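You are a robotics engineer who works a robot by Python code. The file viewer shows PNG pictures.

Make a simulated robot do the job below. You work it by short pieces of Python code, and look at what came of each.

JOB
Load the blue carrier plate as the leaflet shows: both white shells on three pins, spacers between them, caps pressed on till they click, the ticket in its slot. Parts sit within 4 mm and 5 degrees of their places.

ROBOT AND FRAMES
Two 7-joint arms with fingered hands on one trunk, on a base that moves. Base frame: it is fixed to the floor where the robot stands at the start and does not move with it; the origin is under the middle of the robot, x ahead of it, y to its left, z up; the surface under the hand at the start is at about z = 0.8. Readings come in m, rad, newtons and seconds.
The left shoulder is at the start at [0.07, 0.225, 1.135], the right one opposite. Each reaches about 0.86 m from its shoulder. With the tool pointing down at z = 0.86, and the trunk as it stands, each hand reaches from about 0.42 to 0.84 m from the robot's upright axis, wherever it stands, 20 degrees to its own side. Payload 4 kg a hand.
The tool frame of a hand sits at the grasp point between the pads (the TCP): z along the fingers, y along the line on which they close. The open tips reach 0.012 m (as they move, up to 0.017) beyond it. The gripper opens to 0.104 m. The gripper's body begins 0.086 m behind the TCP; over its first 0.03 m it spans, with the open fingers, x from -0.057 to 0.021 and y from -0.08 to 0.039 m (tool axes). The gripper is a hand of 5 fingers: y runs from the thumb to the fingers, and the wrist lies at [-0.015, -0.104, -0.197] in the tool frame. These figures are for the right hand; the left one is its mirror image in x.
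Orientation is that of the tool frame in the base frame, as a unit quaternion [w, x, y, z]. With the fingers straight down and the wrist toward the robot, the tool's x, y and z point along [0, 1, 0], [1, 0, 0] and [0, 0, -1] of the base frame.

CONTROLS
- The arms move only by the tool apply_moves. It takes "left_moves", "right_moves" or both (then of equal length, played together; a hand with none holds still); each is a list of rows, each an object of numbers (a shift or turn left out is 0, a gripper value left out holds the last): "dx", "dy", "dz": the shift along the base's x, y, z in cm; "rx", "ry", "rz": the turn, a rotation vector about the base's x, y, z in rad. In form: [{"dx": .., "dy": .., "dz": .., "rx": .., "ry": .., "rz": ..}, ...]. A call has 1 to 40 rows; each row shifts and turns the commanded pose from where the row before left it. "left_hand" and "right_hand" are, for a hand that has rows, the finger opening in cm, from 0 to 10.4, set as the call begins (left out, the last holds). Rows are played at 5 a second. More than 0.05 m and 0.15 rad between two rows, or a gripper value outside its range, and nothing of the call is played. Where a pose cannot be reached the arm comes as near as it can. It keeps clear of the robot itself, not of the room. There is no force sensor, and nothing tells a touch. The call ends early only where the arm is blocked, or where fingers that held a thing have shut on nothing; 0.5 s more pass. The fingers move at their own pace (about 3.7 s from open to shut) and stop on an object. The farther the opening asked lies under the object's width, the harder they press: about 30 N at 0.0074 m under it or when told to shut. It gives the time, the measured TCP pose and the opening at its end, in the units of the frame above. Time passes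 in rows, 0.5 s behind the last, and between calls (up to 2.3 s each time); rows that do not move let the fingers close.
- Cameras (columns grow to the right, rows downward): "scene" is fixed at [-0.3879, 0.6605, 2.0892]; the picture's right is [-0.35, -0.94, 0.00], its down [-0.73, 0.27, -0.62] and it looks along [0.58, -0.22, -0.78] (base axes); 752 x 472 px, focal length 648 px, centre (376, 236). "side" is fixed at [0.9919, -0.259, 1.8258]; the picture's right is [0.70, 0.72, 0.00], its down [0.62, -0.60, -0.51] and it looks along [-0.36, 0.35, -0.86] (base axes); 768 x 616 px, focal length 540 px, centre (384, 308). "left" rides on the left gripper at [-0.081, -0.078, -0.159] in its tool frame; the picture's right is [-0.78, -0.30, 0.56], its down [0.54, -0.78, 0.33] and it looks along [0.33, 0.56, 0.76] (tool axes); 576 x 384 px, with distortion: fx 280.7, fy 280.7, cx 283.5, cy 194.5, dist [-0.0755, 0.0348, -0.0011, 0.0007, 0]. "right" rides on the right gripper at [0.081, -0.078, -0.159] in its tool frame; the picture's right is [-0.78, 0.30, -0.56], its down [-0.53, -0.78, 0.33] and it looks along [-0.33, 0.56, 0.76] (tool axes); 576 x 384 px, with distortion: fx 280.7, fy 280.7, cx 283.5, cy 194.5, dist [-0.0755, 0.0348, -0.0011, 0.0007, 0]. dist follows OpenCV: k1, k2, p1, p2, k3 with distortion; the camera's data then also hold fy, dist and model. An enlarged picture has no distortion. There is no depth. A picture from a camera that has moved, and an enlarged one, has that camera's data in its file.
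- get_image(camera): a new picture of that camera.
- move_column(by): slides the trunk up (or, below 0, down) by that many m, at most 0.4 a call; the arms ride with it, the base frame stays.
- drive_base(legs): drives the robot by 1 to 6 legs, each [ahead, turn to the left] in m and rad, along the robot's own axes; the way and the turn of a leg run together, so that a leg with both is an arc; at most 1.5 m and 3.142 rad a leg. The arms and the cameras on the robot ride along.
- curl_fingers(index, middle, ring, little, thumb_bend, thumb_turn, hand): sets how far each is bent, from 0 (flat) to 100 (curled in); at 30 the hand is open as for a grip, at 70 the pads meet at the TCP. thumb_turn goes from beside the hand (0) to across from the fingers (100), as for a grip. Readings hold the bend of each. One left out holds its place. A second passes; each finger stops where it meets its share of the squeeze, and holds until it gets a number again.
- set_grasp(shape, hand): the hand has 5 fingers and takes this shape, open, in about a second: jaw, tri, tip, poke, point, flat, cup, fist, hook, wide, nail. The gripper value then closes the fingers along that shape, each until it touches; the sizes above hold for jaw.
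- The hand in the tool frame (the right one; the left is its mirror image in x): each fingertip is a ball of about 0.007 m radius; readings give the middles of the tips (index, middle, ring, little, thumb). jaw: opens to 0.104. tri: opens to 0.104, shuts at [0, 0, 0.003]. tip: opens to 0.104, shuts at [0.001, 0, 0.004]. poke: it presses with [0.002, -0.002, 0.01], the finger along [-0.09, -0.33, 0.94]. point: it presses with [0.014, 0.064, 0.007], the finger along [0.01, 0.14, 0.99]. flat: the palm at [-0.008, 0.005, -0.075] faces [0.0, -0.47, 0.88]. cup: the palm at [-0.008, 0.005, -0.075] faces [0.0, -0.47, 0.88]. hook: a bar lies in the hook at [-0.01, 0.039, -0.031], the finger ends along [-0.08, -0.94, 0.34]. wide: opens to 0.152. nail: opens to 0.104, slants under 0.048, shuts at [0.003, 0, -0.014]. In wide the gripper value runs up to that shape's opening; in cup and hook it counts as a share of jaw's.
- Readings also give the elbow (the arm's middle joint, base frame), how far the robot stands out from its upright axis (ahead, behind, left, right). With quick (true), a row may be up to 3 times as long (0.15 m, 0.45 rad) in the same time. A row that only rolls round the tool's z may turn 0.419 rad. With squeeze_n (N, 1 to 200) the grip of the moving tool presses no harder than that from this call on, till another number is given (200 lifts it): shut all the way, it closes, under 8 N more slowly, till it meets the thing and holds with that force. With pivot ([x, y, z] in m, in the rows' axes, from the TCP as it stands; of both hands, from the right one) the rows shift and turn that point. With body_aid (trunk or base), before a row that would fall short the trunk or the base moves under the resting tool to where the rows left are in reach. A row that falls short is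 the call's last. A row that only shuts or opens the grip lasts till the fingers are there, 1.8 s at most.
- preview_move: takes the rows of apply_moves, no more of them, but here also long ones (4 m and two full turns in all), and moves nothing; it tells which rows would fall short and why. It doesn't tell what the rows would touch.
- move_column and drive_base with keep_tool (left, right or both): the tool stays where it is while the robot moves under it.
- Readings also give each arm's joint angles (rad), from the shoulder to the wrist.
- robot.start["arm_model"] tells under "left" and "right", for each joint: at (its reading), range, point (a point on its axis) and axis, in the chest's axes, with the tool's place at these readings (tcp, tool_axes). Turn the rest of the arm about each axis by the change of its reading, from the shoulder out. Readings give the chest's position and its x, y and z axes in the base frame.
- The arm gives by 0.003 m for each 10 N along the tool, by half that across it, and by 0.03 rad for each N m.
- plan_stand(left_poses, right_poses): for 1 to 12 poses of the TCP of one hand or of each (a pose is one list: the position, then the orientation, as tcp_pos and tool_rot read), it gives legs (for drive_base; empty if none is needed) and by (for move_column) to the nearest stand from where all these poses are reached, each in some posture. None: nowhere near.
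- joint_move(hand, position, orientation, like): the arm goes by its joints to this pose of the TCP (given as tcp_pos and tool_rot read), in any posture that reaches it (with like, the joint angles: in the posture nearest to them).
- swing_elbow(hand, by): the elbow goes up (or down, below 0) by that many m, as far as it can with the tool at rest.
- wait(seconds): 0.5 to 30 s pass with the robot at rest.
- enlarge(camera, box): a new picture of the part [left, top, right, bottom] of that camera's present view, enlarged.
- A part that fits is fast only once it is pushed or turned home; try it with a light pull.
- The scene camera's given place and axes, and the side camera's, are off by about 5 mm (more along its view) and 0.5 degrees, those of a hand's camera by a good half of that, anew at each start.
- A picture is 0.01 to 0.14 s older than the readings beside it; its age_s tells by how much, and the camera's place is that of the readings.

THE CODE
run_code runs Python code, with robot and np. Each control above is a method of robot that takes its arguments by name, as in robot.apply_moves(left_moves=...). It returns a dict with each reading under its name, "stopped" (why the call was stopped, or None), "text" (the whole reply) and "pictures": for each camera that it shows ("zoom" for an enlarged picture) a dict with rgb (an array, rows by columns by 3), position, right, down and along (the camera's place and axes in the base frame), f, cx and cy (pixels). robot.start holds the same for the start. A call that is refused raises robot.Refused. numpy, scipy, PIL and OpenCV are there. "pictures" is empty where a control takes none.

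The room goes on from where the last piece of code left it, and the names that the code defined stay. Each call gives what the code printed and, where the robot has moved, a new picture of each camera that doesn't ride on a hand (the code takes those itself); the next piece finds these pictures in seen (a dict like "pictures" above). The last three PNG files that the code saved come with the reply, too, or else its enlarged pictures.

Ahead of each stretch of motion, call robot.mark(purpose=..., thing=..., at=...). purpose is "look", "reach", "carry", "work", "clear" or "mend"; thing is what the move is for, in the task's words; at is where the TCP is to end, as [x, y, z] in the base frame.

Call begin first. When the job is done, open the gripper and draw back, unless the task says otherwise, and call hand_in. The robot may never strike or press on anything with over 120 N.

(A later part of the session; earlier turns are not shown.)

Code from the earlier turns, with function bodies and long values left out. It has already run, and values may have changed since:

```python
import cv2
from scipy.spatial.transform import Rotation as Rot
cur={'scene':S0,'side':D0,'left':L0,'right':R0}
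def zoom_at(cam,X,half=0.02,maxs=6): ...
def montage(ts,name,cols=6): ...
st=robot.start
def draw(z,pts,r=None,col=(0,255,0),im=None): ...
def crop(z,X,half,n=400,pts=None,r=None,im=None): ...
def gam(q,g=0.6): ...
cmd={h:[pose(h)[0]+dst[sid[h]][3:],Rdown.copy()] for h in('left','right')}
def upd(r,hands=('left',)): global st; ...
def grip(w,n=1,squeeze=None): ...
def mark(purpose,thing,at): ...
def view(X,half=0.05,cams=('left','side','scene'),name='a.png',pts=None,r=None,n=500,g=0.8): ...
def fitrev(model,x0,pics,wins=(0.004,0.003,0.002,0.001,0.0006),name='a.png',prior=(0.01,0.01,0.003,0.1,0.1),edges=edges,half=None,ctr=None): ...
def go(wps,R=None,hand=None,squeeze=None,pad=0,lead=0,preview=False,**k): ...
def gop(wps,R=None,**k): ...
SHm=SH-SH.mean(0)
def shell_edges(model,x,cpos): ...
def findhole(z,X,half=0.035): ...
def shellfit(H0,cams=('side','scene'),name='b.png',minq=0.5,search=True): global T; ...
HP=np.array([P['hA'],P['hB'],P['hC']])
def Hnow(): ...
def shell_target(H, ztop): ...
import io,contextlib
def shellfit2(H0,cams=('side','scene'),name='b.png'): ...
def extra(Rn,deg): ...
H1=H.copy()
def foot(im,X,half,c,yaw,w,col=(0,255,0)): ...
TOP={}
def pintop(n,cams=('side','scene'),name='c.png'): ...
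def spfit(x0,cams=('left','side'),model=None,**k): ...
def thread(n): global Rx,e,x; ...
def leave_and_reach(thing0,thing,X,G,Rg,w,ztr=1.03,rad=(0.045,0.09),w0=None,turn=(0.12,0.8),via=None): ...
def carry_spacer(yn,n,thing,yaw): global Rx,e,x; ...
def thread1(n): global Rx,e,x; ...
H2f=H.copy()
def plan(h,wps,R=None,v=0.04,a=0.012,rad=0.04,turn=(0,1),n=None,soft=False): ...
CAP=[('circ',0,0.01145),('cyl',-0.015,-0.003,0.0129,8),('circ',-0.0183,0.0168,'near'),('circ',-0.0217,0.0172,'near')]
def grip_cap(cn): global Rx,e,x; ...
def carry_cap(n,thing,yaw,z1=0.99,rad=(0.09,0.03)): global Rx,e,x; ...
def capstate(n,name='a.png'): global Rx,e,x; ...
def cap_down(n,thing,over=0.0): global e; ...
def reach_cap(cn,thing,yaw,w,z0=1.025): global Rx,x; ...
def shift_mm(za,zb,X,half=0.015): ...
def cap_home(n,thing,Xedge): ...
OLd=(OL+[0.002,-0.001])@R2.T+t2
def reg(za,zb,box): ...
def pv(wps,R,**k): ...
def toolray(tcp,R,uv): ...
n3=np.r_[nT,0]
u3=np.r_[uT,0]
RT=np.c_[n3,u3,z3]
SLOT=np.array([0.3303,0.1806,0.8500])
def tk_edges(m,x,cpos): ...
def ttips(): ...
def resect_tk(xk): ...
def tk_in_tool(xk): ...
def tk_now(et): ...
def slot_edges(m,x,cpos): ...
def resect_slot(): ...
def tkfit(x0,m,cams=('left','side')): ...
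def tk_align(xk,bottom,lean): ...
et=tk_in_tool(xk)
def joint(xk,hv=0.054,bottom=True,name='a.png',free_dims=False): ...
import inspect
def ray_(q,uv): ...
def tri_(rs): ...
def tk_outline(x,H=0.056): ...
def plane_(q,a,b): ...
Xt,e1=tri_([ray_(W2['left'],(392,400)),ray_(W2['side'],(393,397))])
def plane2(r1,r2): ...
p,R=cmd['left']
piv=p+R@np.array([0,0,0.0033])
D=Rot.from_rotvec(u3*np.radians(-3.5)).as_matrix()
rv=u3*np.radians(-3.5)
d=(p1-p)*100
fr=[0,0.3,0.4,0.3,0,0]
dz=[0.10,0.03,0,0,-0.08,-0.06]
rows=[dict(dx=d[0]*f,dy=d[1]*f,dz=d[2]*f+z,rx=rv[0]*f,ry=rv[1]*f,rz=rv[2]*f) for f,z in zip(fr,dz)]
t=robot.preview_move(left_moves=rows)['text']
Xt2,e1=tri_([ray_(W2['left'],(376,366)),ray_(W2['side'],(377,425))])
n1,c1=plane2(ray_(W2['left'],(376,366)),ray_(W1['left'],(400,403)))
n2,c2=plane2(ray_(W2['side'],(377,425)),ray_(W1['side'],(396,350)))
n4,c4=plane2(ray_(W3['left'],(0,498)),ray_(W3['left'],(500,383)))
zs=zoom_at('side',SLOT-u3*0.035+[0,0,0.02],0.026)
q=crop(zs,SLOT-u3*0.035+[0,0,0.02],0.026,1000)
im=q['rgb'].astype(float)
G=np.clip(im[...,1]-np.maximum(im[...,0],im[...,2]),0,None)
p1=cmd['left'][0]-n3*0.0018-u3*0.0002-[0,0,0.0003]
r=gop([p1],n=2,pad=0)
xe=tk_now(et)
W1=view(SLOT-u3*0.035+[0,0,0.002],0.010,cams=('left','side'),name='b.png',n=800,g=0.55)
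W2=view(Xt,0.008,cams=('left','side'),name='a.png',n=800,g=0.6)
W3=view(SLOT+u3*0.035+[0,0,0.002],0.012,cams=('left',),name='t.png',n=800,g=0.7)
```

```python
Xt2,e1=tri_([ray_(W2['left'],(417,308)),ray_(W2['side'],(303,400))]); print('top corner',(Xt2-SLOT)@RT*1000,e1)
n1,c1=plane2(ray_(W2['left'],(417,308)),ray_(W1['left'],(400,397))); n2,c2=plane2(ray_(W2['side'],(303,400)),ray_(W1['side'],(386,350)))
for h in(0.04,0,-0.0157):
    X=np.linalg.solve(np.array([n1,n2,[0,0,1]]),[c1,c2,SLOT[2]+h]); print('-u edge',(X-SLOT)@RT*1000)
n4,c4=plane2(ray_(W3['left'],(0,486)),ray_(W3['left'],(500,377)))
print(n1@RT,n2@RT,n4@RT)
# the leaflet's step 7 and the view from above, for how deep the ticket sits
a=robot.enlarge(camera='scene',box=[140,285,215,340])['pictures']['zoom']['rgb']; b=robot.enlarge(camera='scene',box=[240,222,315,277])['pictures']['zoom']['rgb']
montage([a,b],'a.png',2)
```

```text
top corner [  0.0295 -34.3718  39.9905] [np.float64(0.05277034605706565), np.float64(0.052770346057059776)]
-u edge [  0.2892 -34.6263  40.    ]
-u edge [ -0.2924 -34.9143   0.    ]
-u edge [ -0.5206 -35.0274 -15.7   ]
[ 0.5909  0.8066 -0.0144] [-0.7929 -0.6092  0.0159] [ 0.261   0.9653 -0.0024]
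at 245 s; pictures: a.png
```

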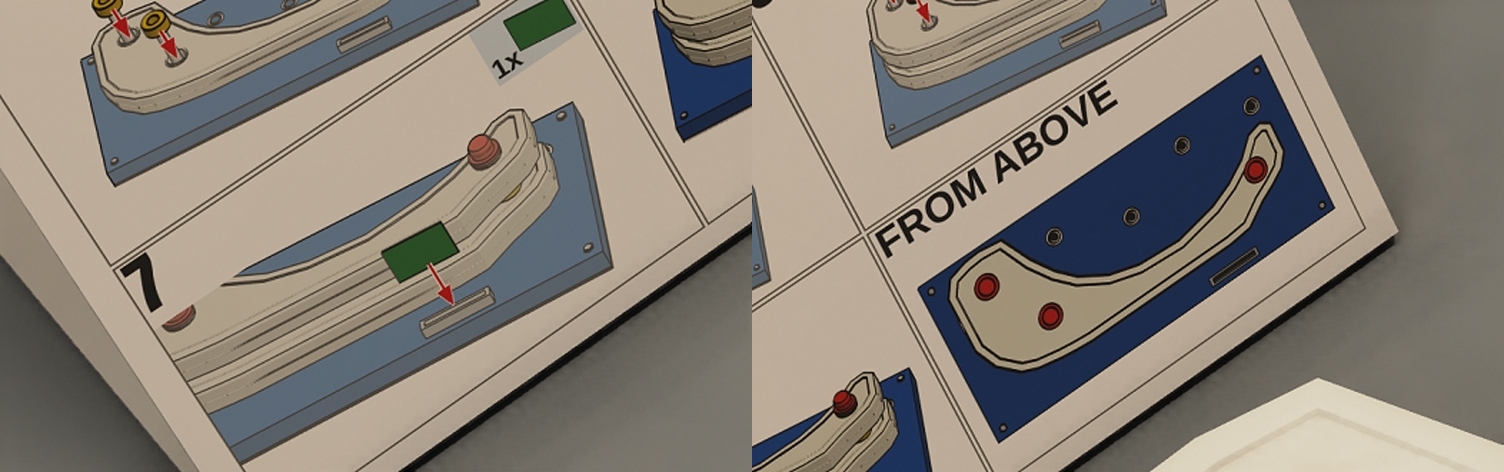

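```python
pb=cmd['left'][0]-n3*0.07+[0,0,0.17]
mark('clear','ticket',list(pb))
r=grip(8.6,n=3)
resect_slot()
W1=view(SLOT-u3*0.035+[0,0,0.002],0.010,cams=('left','side'),name='b.png',n=800,g=0.55)
W2=view(Xt,0.008,cams=('left','side'),name='a.png',n=800,g=0.6)
V=view(SLOT+[0,0,0.02],0.06,cams=('left','side'),name='t.png',n=800)
```

```text
t 246.7 stopped None pos [0.33   0.1811 0.8804] read-cmd mm [ 2.4 -0.8 -1.4] mrad [ 1.  -1.9  2. ] w 0.086 chest [0.0004, -0.0008, 1.3758]
[36.0, 93.0, 95.0, 96.0, 38.0, 98.0] [[-0.0002, 0.0506, 0.0042], [0.0078, -0.0041, -0.0478], [0.0248, -0.0066, -0.0554], [0.0368, -0.0084, -0.0614], [-0.0008, -0.0509, 0.0021]]
  left [(0, '1.00', -0.04), (1, '1.00', 0.01), (2, '0.38', 0.28), (3, '0.00', 0.06), (4, '1.00', 0.0), (5, '0.75', -0.02), (6, '1.00', -0.08), (7, '1.00', 0.09)]
hand pose fix mm [ 1.8869 -1.3103  1.6079] [ 0.0116 -0.0041 -0.0077]
true [0.3319 0.1808 0.8819] true-cmd mm [ 4.3 -1.1  0.2] mrad [ 1.8 -2.9  1.3]
at 247 s; pictures: scene, side, b.png, a.png, t.png
```

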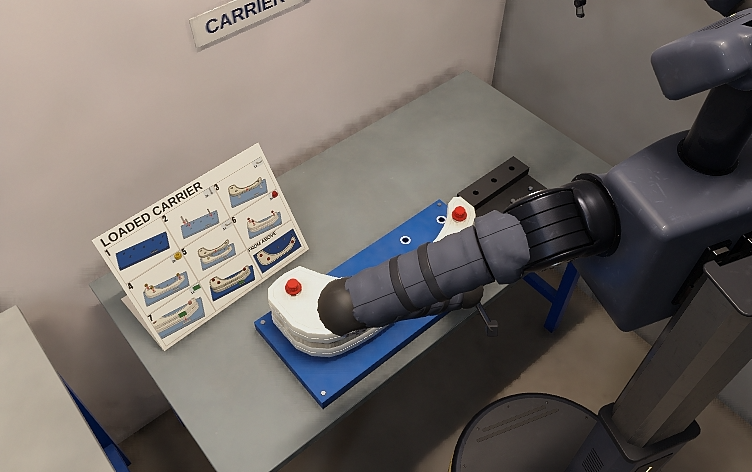

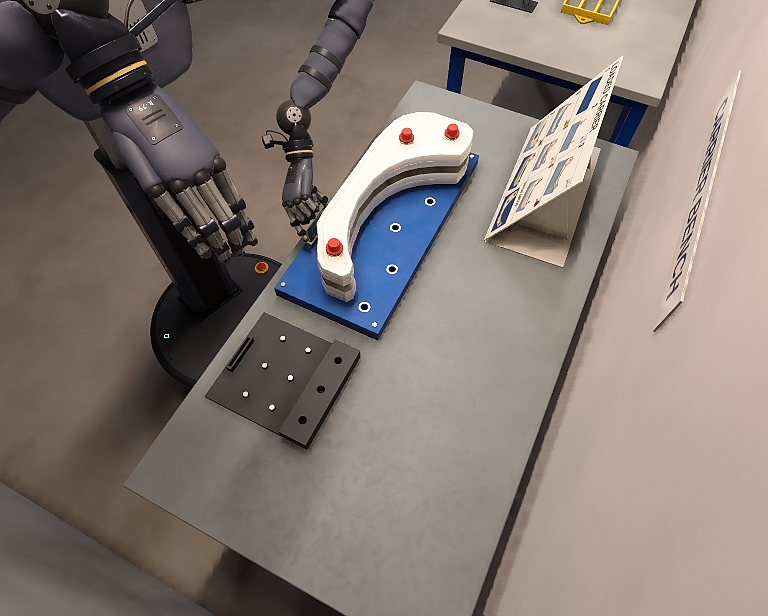

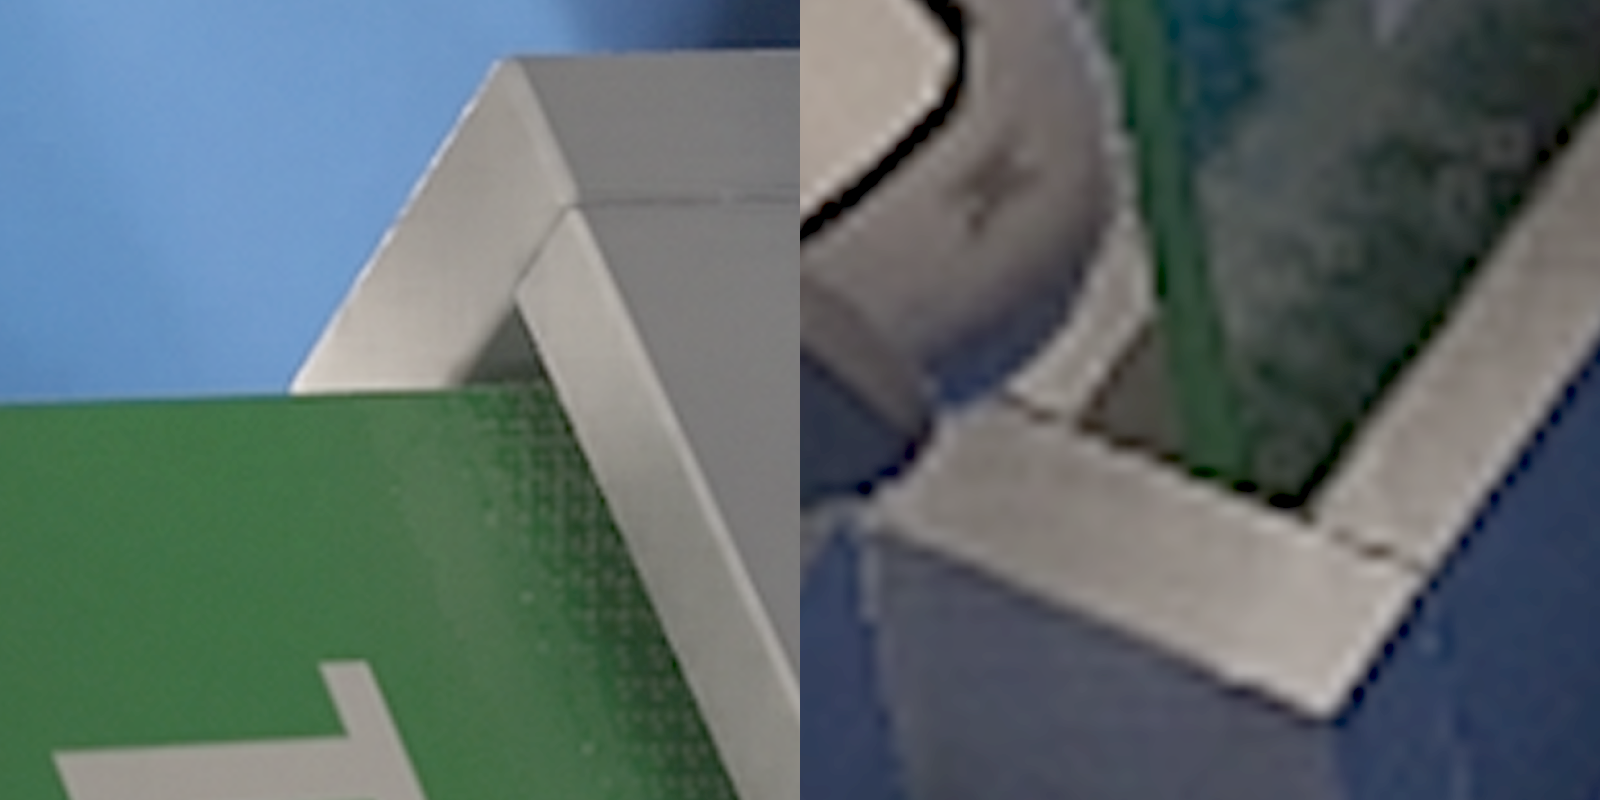

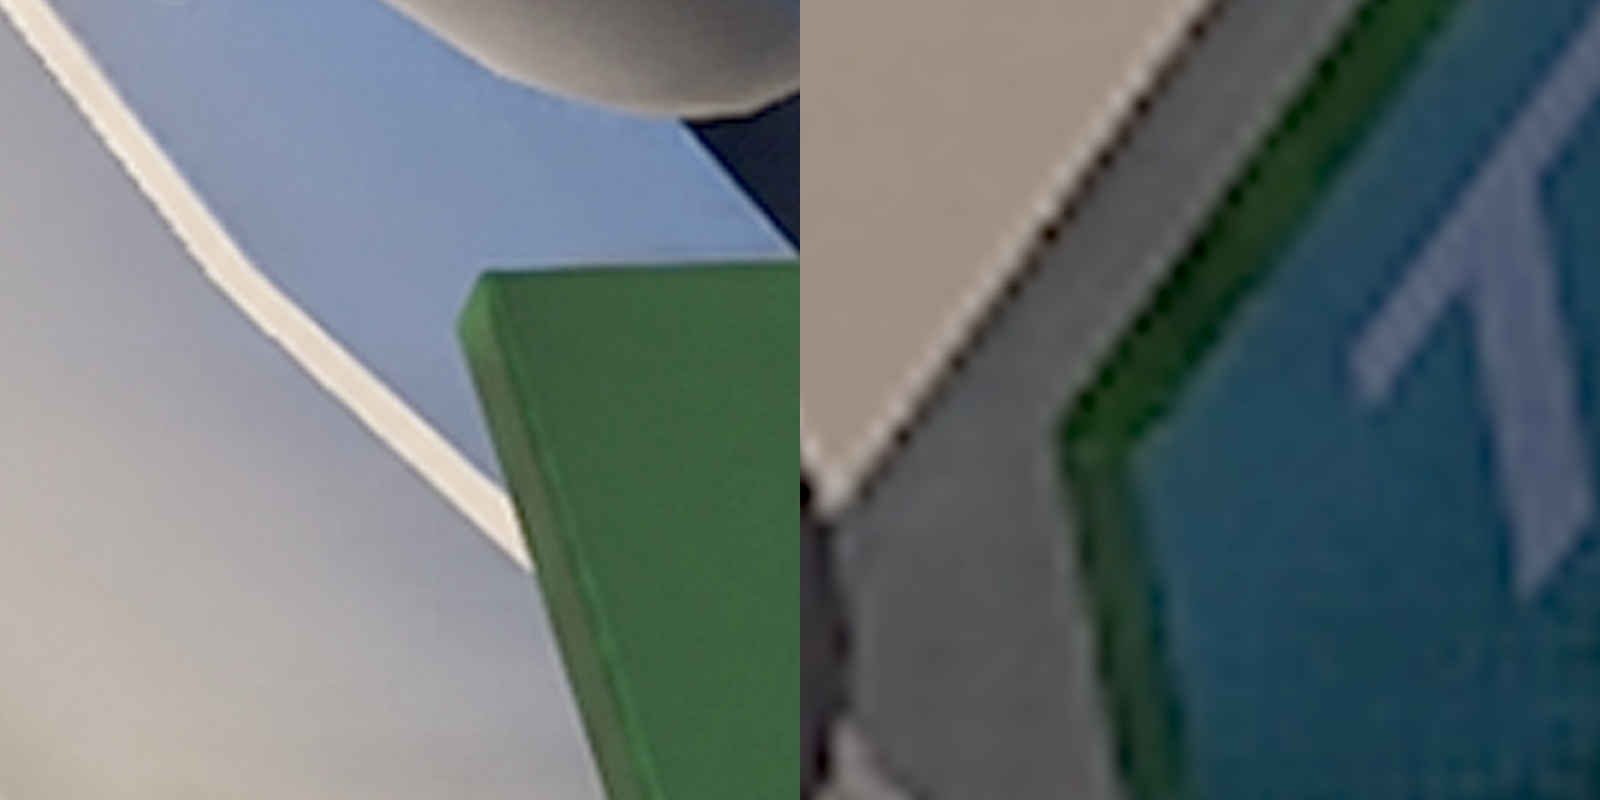

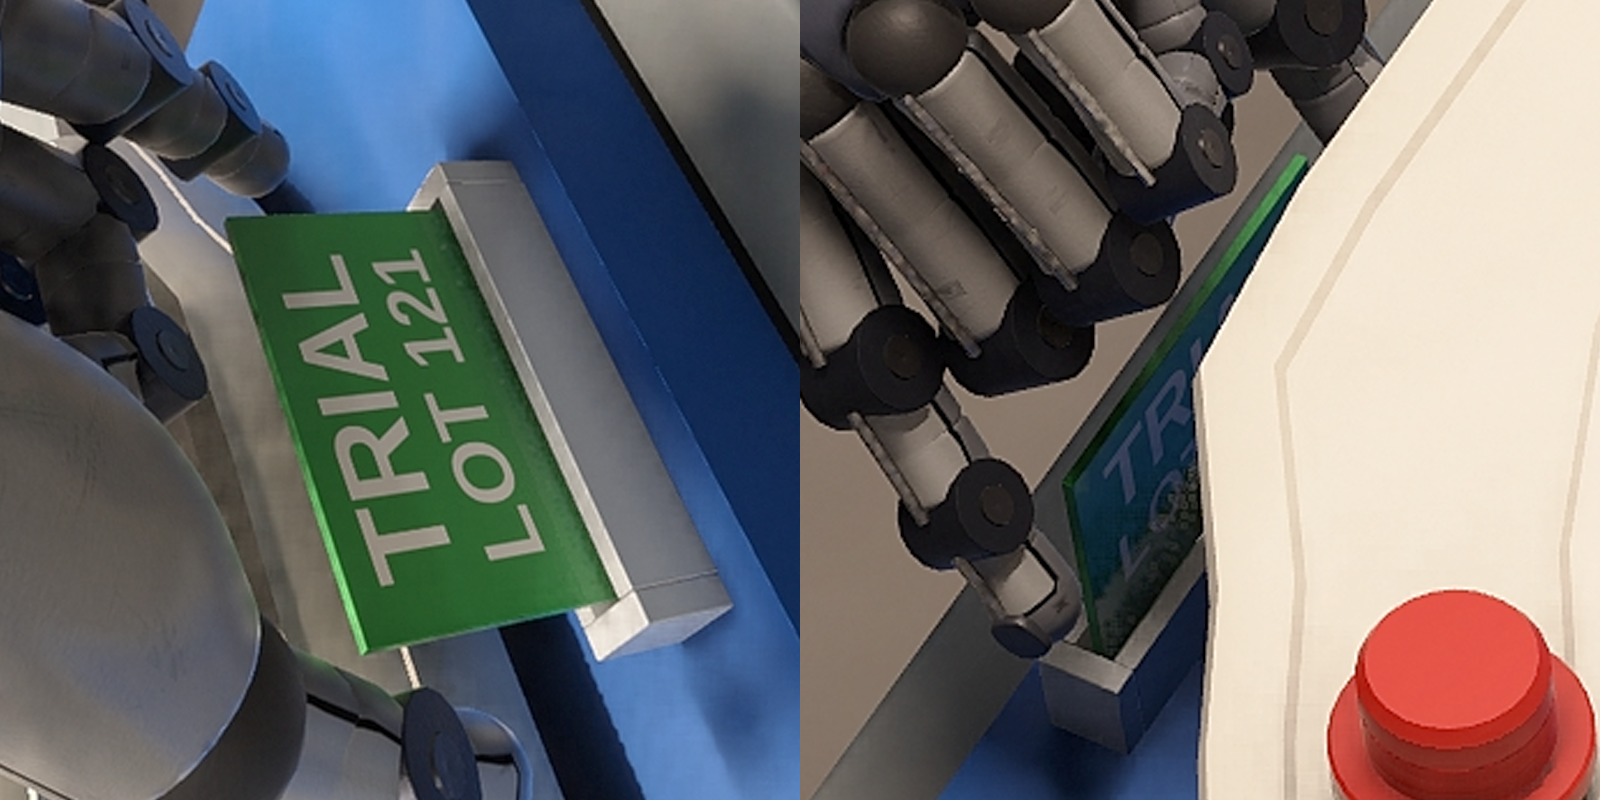

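```python
Xt2,e1=tri_([ray_(W2['left'],(484,272)),ray_(W2['side'],(255,422))]); print('top corner',(Xt2-SLOT)@RT*1000,e1)
p=cmd['left'][0]; wps=[p-n3*0.035+[0,0,0.045],pb]
ok=go(wps,preview=True)
if ok:
    r=go(wps)
    V=view(SLOT+[0,0,0.02],0.07,name='a.png',n=640)
    import PIL.Image as PI; PI.fromarray(cv2.resize(cur['left']['rgb'],None,fx=2,fy=2,interpolation=cv2.INTER_CUBIC)).save('b.png')
```

```text
top corner [ -1.0807 -34.4838  38.8516] [np.float64(0.03160761837712663), np.float64(0.03160761837705973)]
8 left hand would fall short: row 5, 6, 7, 8 (row 5: joint 4 at its end (1 is at the shoulder); short by 0.013 m and 0.0 rad; the last pose is in reach with the trunk moved by -0.4 m; with body_aid the robot looks for a place from which the rows are in reach)
left fingertips at the last pose, as now bent (base frame): [[0.281, 0.111, 1.047], [0.243, 0.155, 1.095], [0.251, 0.162, 1.111], [0.256, 0.165, 1.122], [0.248, 0.206, 1.047]]
at 247 s; pictures: scene, side
```

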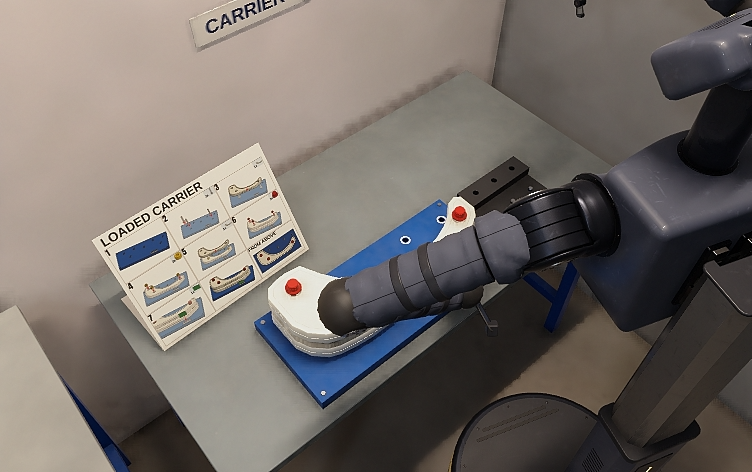

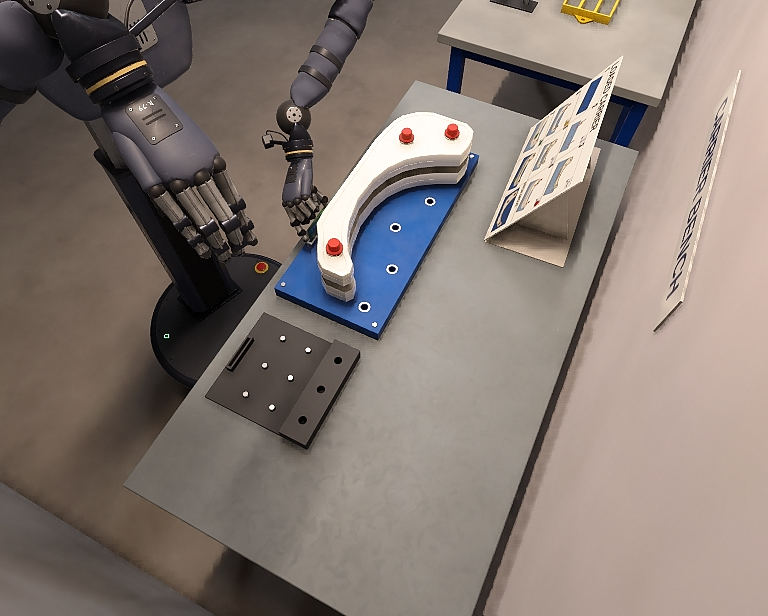

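```python
p,R=cmd['left']; print(st['left_joints'] if 'left_joints' in st else [k for k in st.keys()]); print(st.get('left_elbow'),st.get('right_tcp_pos'))
for nm,wps,Rn in [('a',[p-n3*0.035+[0,0,0.04],p-n3*0.11+[0,0,0.055]],None),
  ('b',[p-n3*0.035+[0,0,0.045],p-n3*0.09-u3*0.06+[0,0,0.10]],None),
  ('c',[p-n3*0.035+[0,0,0.045],p-n3*0.08-u3*0.12+[0,0,0.15]],None),
  ('d',[p-n3*0.025+[0,0,0.045],p-n3*0.02+[0,0,0.12],p+n3*0.03-u3*0.03+[0,0,0.22]],None),
  ('e',[p-n3*0.035+[0,0,0.045],p-n3*0.06+[0,0,0.19]],Rot.from_rotvec(u3*np.radians(28)).as_matrix()@R),
  ]:
    print(nm,wps[-1],end=' '); go(wps,Rn,preview=True)
```

```text
['stopped', 'text', 'time', 'left_tcp_pos', 'left_tool_rot', 'left_gripper_width', 'left_shape', 'left_bend', 'left_fingertips', 'left_joint angles', 'left_elbow', 'right_tcp_pos', 'right_tool_rot', 'right_gripper_width', 'right_shape', 'right_bend', 'right_fingertips', 'right_joint angles', 'right_elbow', "left joints allow a turn about the tool's z of", 'trunk travel left (down, up)', 'robot x, y, heading', 'stands out', 'chest position', 'chest axes', 'pictures']
[0.147, 0.5073, 1.2199] [0.5873, -0.1201, 1.3784]
a [0.2238 0.1455 0.9368] 7 in reach
b [0.2625 0.0955 0.9818] 7 in reach
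c [0.2918 0.0422 1.0318] 9 left hand would fall short: row 7, 8, 9 (row 7: the arm would meet the robot's body; short by 0.028 m and 0.0 rad; the last pose is in reach with the trunk moved by 0.05 m; with body_aid the robot looks for a place from which the rows are in reach)
left fingertips at the last pose, as now bent (base frame): [[0.312, -0.005, 1.028], [0.273, 0.039, 1.075], [0.282, 0.045, 1.091], [0.286, 0.049, 1.102], [0.279, 0.09, 1.028]]
d [0.3658 0.1635 1.1018] 9 left hand would fall short: row 5, 6, 7, 8, 9 (row 5: joint 4 at its end (1 is at the shoulder); short by 0.011 m and 0.0 rad; the last pose is in reach with the trunk moved by -0.3 m; with body_aid the robot looks for a place from which the rows are in reach)
left fingertips at the last pose, as now bent (base frame): [[0.386, 0.116, 1.098], [0.347, 0.16, 1.145], [0.355, 0.167, 1.161], [0.36, 0.17, 1.172], [0.353, 0.211, 1.098]]
e [0.271  0.162  1.0718] 9 left hand would fall short: row 6, 7, 8, 9 (row 6: joint 4 at its end (1 is at the shoulder); short by 0.021 m and 0.052 rad; the last pose is in reach with the trunk moved by -0.3 m; with body_aid the robot looks for a place from which the rows are in reach)
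left fingertips at the last pose, as now bent (base frame): [[0.29, 0.114, 1.067], [0.274, 0.167, 1.119], [0.289, 0.175, 1.129], [0.298, 0.18, 1.136], [0.256, 0.209, 1.067]]
at 247 s; pictures: scene, side
```

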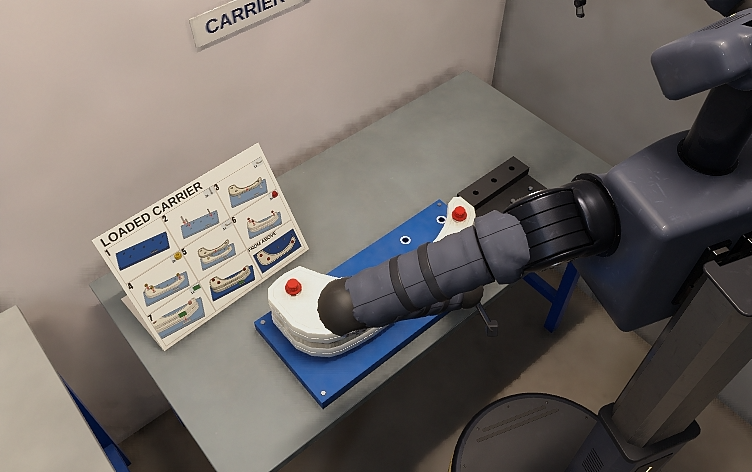

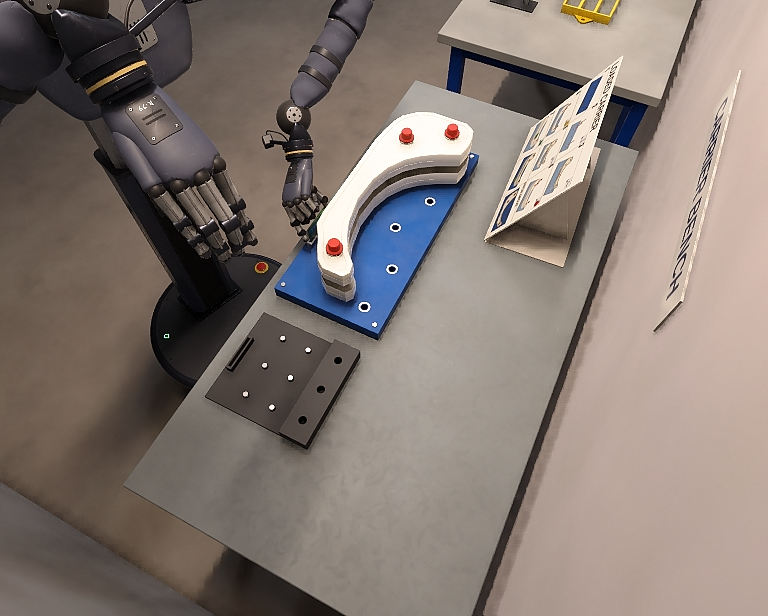

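```python
wps=[p-n3*0.035+[0,0,0.04],p-n3*0.11-u3*0.015+[0,0,0.075]]
if not go(wps,preview=True): wps=[p-n3*0.035+[0,0,0.04],p-n3*0.11+[0,0,0.055]]
mark('clear','ticket',list(wps[-1]))
r=gop(wps)
V=view(SLOT+[0,0,0.02],0.07,name='a.png',n=640)
import PIL.Image as PI; PI.fromarray(cv2.resize(cur['left']['rgb'],None,fx=2,fy=2,interpolation=cv2.INTER_CUBIC)).save('b.png')
```

```text
7 in reach
7 in reach
t 248.5 stopped None pos [0.2319 0.1308 0.9564] read-cmd mm [ 3.2 -0.6 -0.4] mrad [ 1.4 -3.8  1.9] w 0.086 chest [0.0002, -0.0008, 1.3755]
at 248 s; pictures: scene, side, a.png, b.png
```

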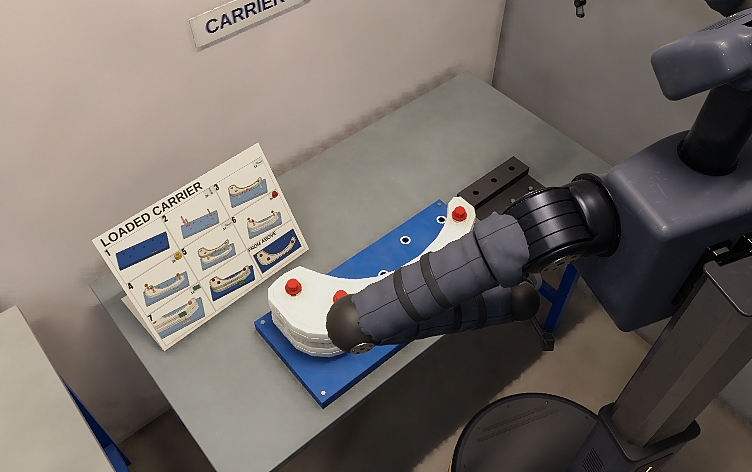

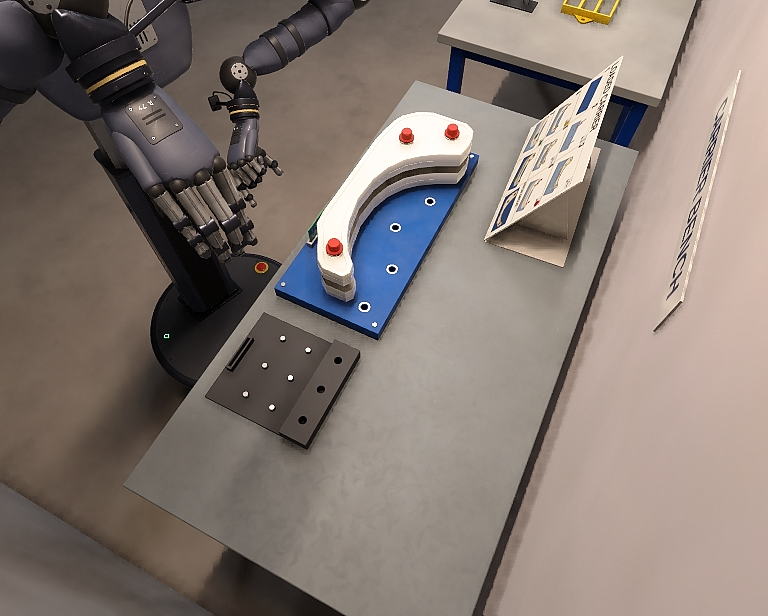

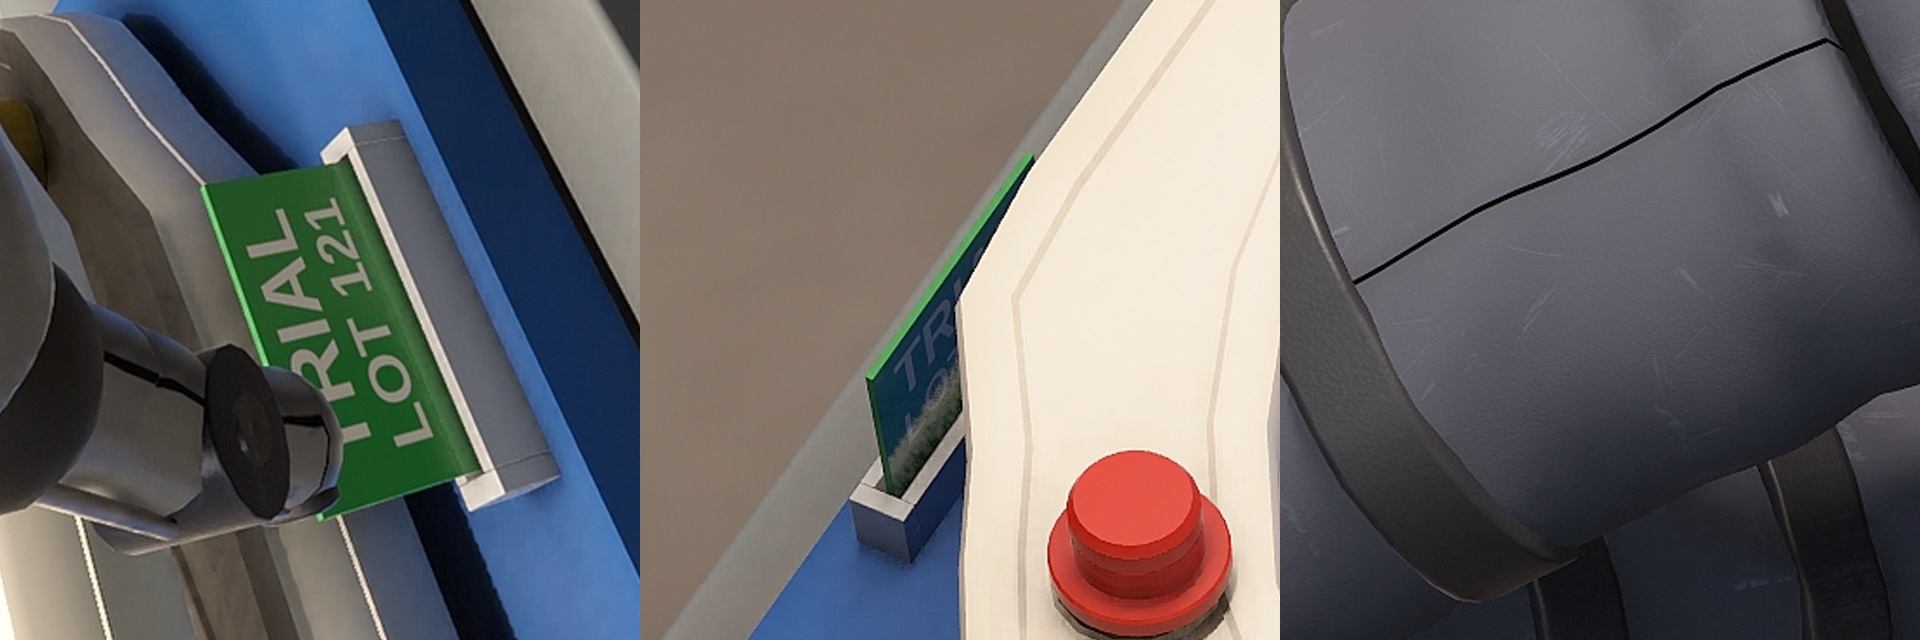

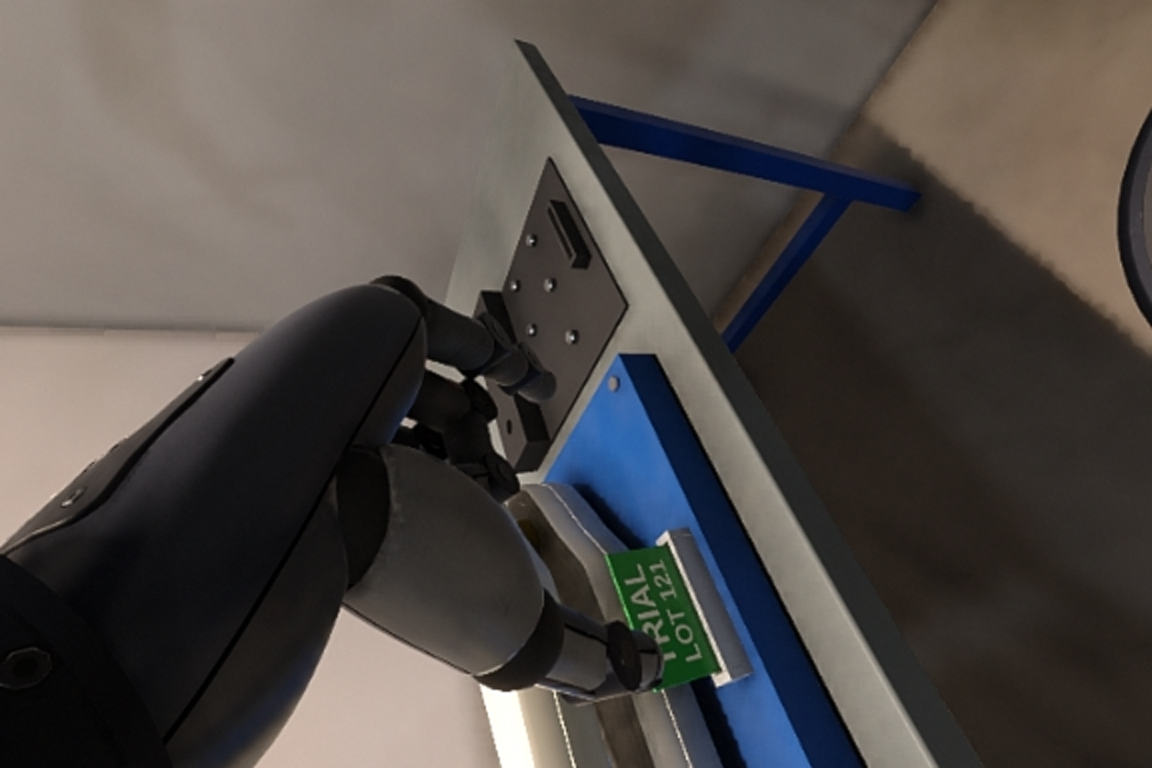

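```python
print(TOP,CAP,np.shape(OLd),np.shape(H2f),H2f,HP)
ims=[]
for k in 'ABC':
    for cam in('side','scene'):
        z=zoom_at(cam,TOP[k][:3],0.05); ims.append(crop(z,np.array(TOP[k][:3])-[0,0,0.01],0.05,500)['rgb'])
montage(ims[0::2]+ims[1::2],'a.png',3)
```

```text
{'A': array([0.3976, 0.5474, 0.964 ]), 'B': array([0.3338, 0.4617, 0.964 ]), 'C': array([0.4555, 0.1295, 0.9639])} [('circ', 0, 0.01145), ('cyl', -0.015, -0.003, 0.0129, 8), ('circ', -0.0183, 0.0168, 'near'), ('circ', -0.0217, 0.0172, 'near')] (30, 2) (3, 3) [[0.3967 0.5477 0.9462]
 [0.3324 0.462  0.9461]
 [0.454  0.1296 0.946 ]] [[0.3976 0.5477 0.8346]
 [0.3335 0.4618 0.8346]
 [0.456  0.1294 0.8346]]
at 248 s; pictures: a.png
```

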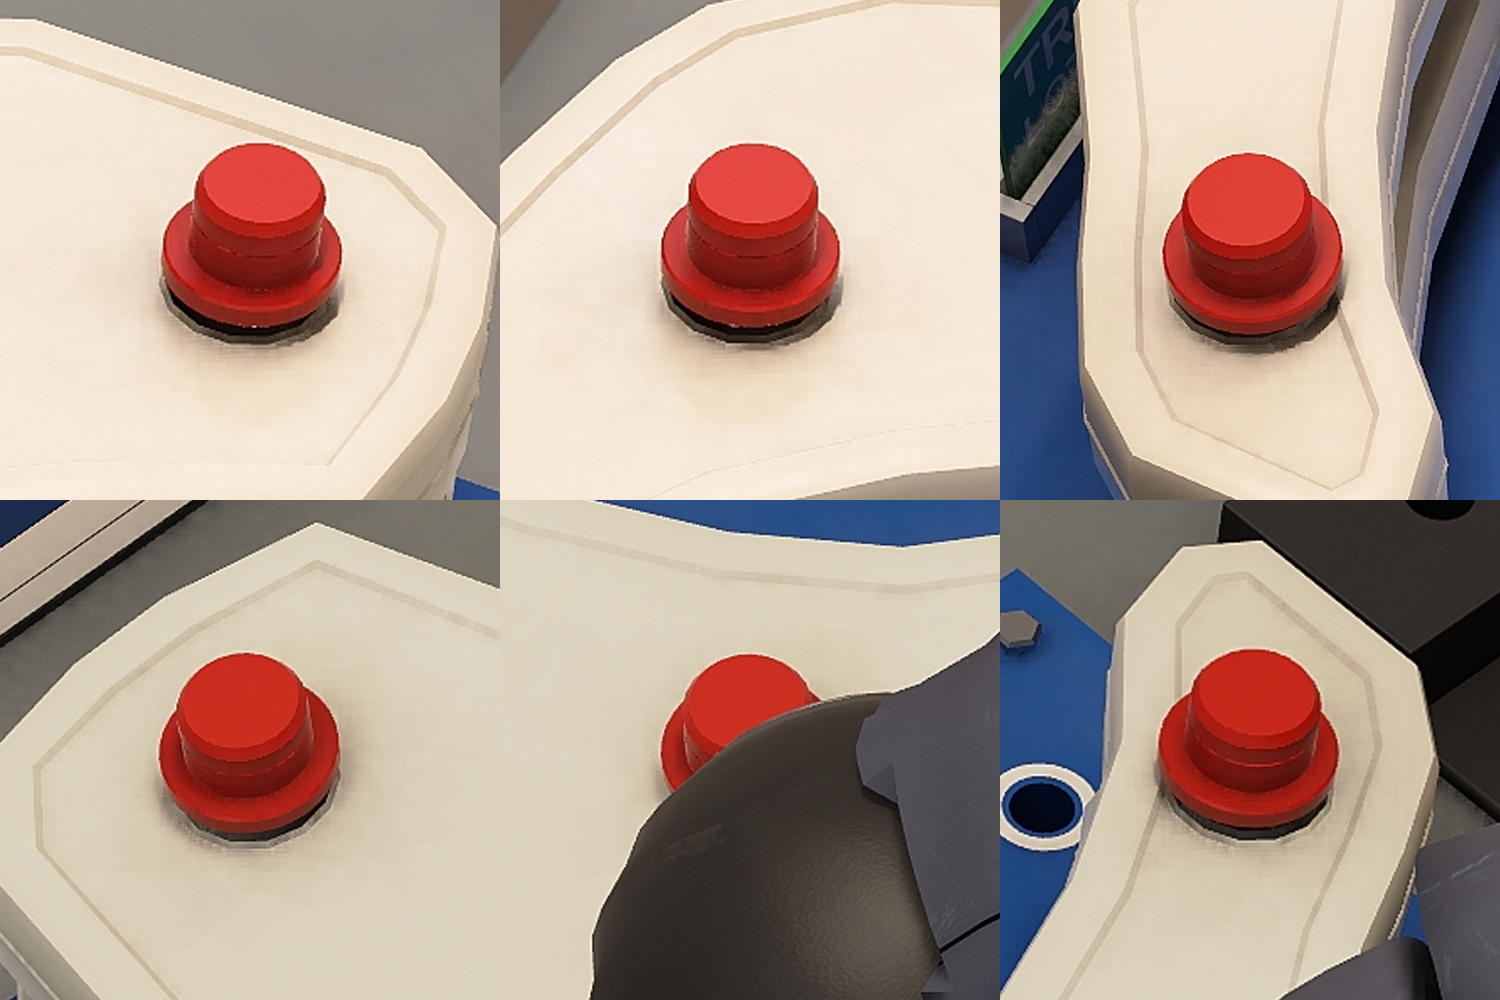

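```python
for j,k in enumerate('ABC'):
    x0=np.r_[TOP[k]+[0,0,0.007],0,0]
    with contextlib.redirect_stdout(io.StringIO()):
        x=fitrev(CAP,x0,[zoom_at(c,x0[:3]-[0,0,0.008],0.028) for c in('side','scene')],wins=(0.002,0.0015,0.001,0.0006),half=0.035,name='t.png')
    print(k,'off mm',np.round((x[:2]-HP[j,:2])*1000,1),'z',round(x[2],4),'tilt',np.round(np.degrees(x[3:]),1))
print(OLd)
def poly(O,z,step=0.004):
    P=[]
    for a,b in zip(O,np.roll(O,-1,0)):
        n=max(1,int(np.linalg.norm(b-a)/step)); P+=[np.r_[a+(b-a)*i/n,z] for i in range(n)]
    return np.array(P)
pts=np.r_[poly(OLd,0.9462)]
ims=[]
for X in (np.r_[HP[0,:2]+[0,0.0],0.91],np.r_[HP[2,:2]+[0.01,-0.01],0.91]):
    for cam in('side','scene'):
        z=zoom_at(cam,X,0.10); q=crop(z,X,0.10,800); ims.append(draw(q,pts,None))
montage(ims,'a.png',2)
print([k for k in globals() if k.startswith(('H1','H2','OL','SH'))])
```

```text
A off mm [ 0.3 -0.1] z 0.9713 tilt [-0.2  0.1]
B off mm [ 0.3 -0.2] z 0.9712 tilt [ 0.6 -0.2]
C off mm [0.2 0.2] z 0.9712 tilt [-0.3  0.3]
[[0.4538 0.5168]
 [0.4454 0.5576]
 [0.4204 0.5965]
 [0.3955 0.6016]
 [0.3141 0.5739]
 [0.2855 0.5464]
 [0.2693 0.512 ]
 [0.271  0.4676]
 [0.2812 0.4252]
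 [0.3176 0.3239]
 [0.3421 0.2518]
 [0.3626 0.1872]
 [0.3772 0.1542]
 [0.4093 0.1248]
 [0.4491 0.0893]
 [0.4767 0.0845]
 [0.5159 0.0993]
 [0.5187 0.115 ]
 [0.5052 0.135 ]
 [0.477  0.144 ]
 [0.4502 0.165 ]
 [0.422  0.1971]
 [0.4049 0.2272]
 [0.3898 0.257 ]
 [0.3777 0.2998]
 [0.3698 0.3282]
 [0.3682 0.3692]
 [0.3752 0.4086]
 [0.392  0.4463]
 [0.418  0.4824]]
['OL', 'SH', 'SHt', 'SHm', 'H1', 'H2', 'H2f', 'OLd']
at 248 s; pictures: t.png, a.png
```

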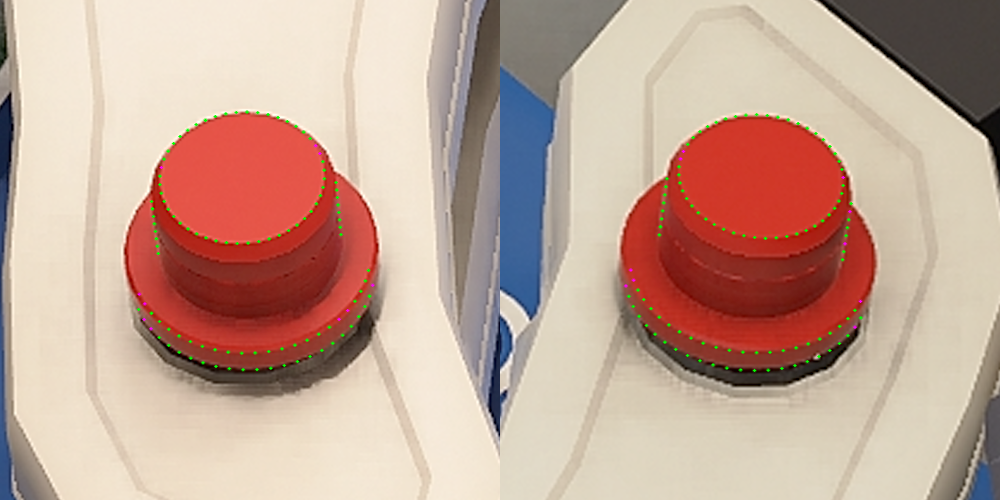

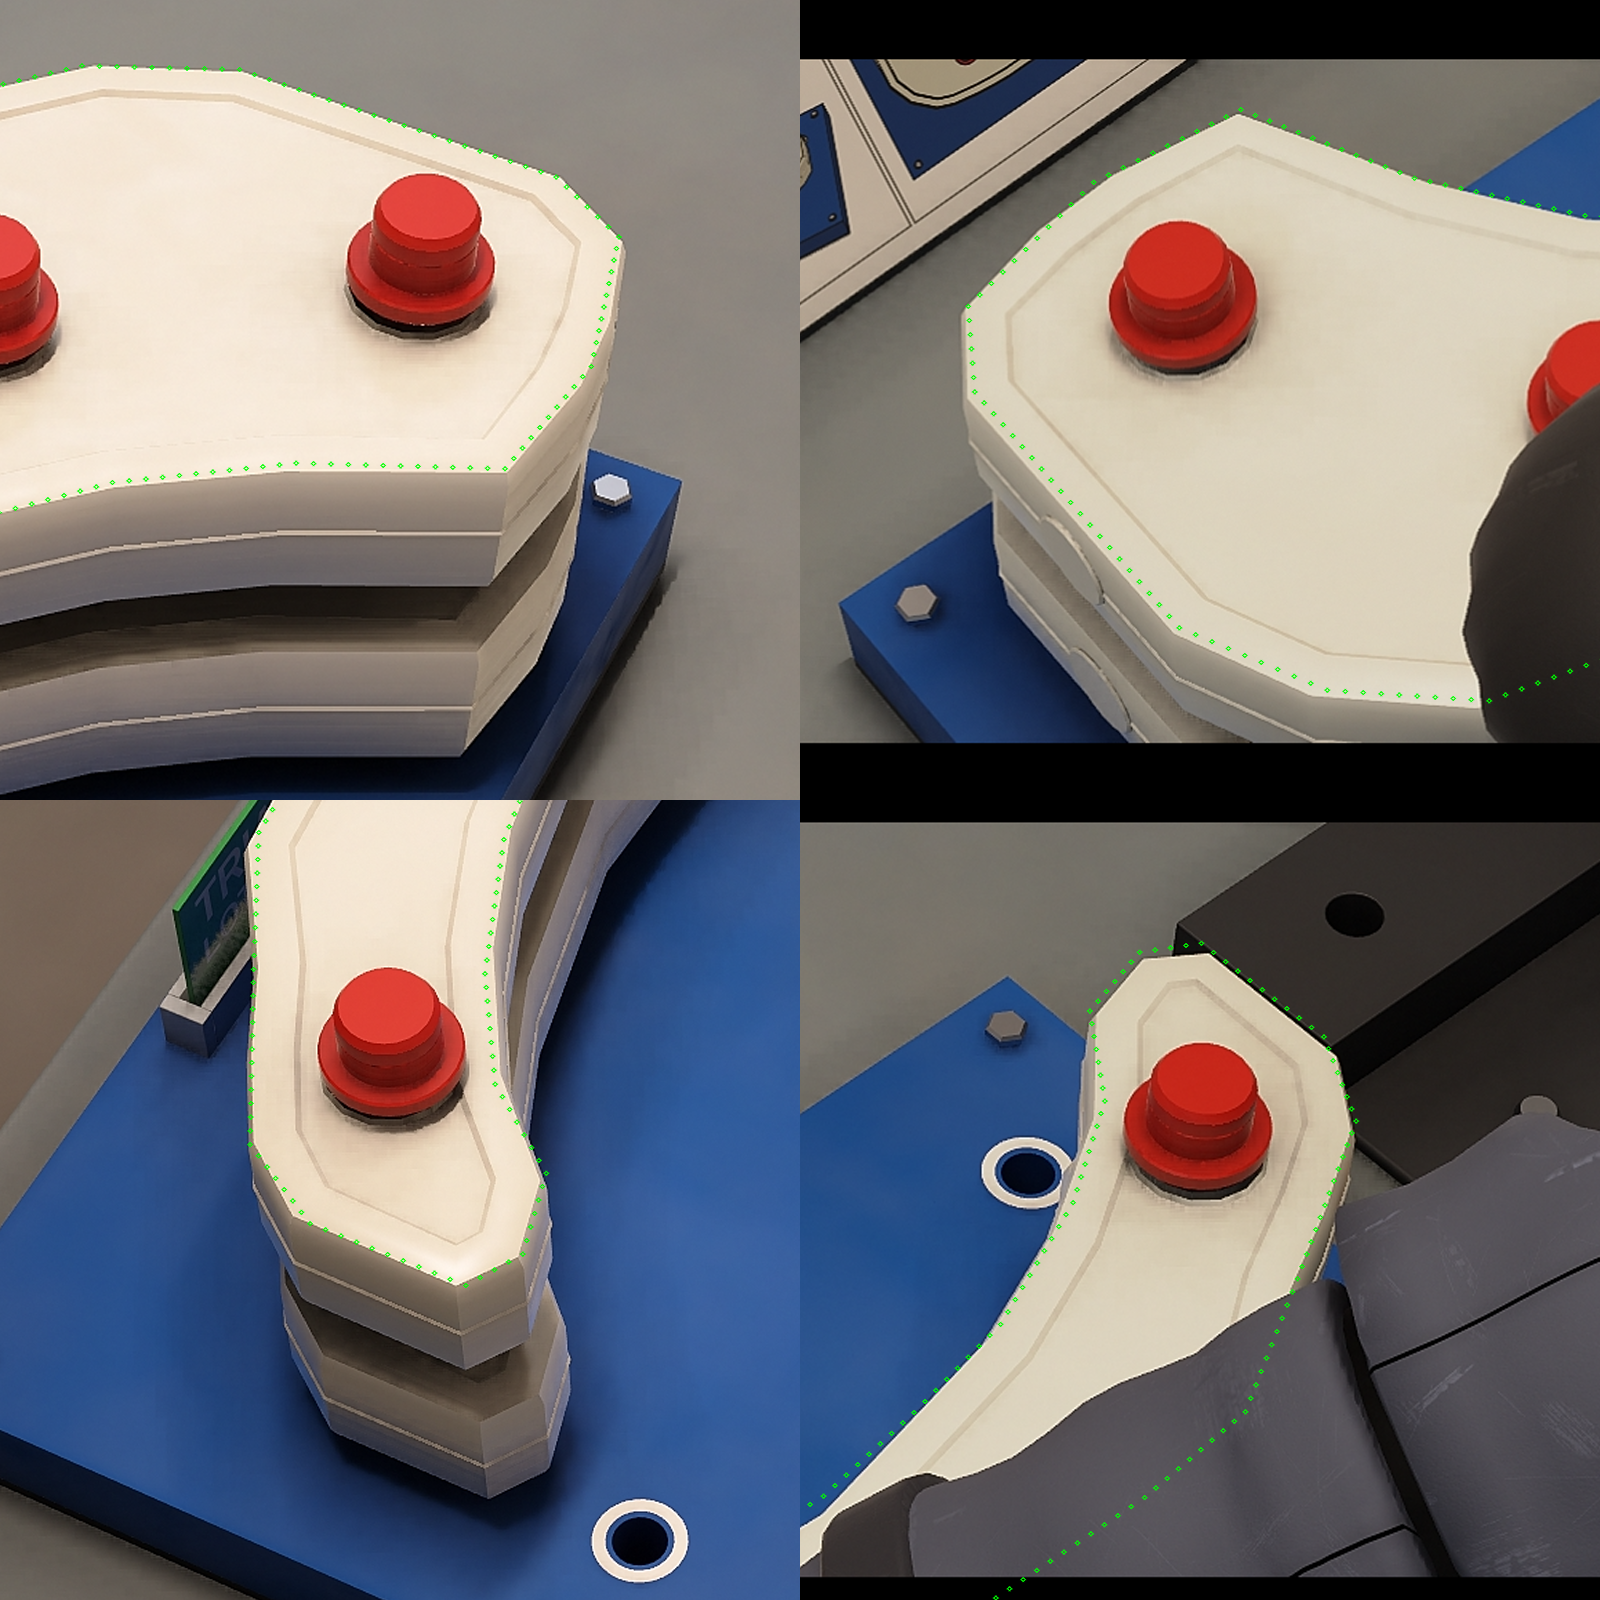

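```python
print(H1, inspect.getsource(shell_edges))
def hit(q,uv,z):
    o,d=ray_(q,uv); return o+d*(z-o[2])/d[2]
for X,up,lo in((np.r_[HP[0,:2],0.91],(506,472),(478,651)),(np.r_[HP[2,:2]+[0.01,-0.01],0.91],(456,484),(481,618))):
    q=crop(zoom_at('side',X,0.10),X,0.10,800); a=hit(q,up,0.9462); b=hit(q,lo,H1[:,2].mean()); print('lower-upper mm',(b-a)*1000)
# near rims of the upper shell's holes
R0_,_=Rot.align_vectors(H2f-H2f.mean(0),SHm); x=np.r_[H2f.mean(0),R0_.as_rotvec()]; x0=x.copy()
pics=[(j,zoom_at(c,H2f[j],0.03)) for j,c in((0,'side'),(0,'scene'),(1,'side'),(2,'side'),(2,'scene'))]
E,Tt,I=shell_edges(None,x,None)
montage([draw(crop(z,H2f[j],0.026,500),E[I==j],None) for j,z in pics],'a.png',3)
```

```text
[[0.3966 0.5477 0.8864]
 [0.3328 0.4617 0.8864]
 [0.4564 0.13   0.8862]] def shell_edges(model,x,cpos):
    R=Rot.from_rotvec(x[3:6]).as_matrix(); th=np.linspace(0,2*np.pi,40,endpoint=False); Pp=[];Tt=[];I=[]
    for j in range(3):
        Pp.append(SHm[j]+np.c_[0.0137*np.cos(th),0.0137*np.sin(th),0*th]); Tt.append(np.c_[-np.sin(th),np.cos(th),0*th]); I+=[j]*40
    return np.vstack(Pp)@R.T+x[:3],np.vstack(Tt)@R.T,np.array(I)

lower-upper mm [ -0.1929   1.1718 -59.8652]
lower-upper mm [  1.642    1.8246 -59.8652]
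at 248 s; pictures: a.png
```

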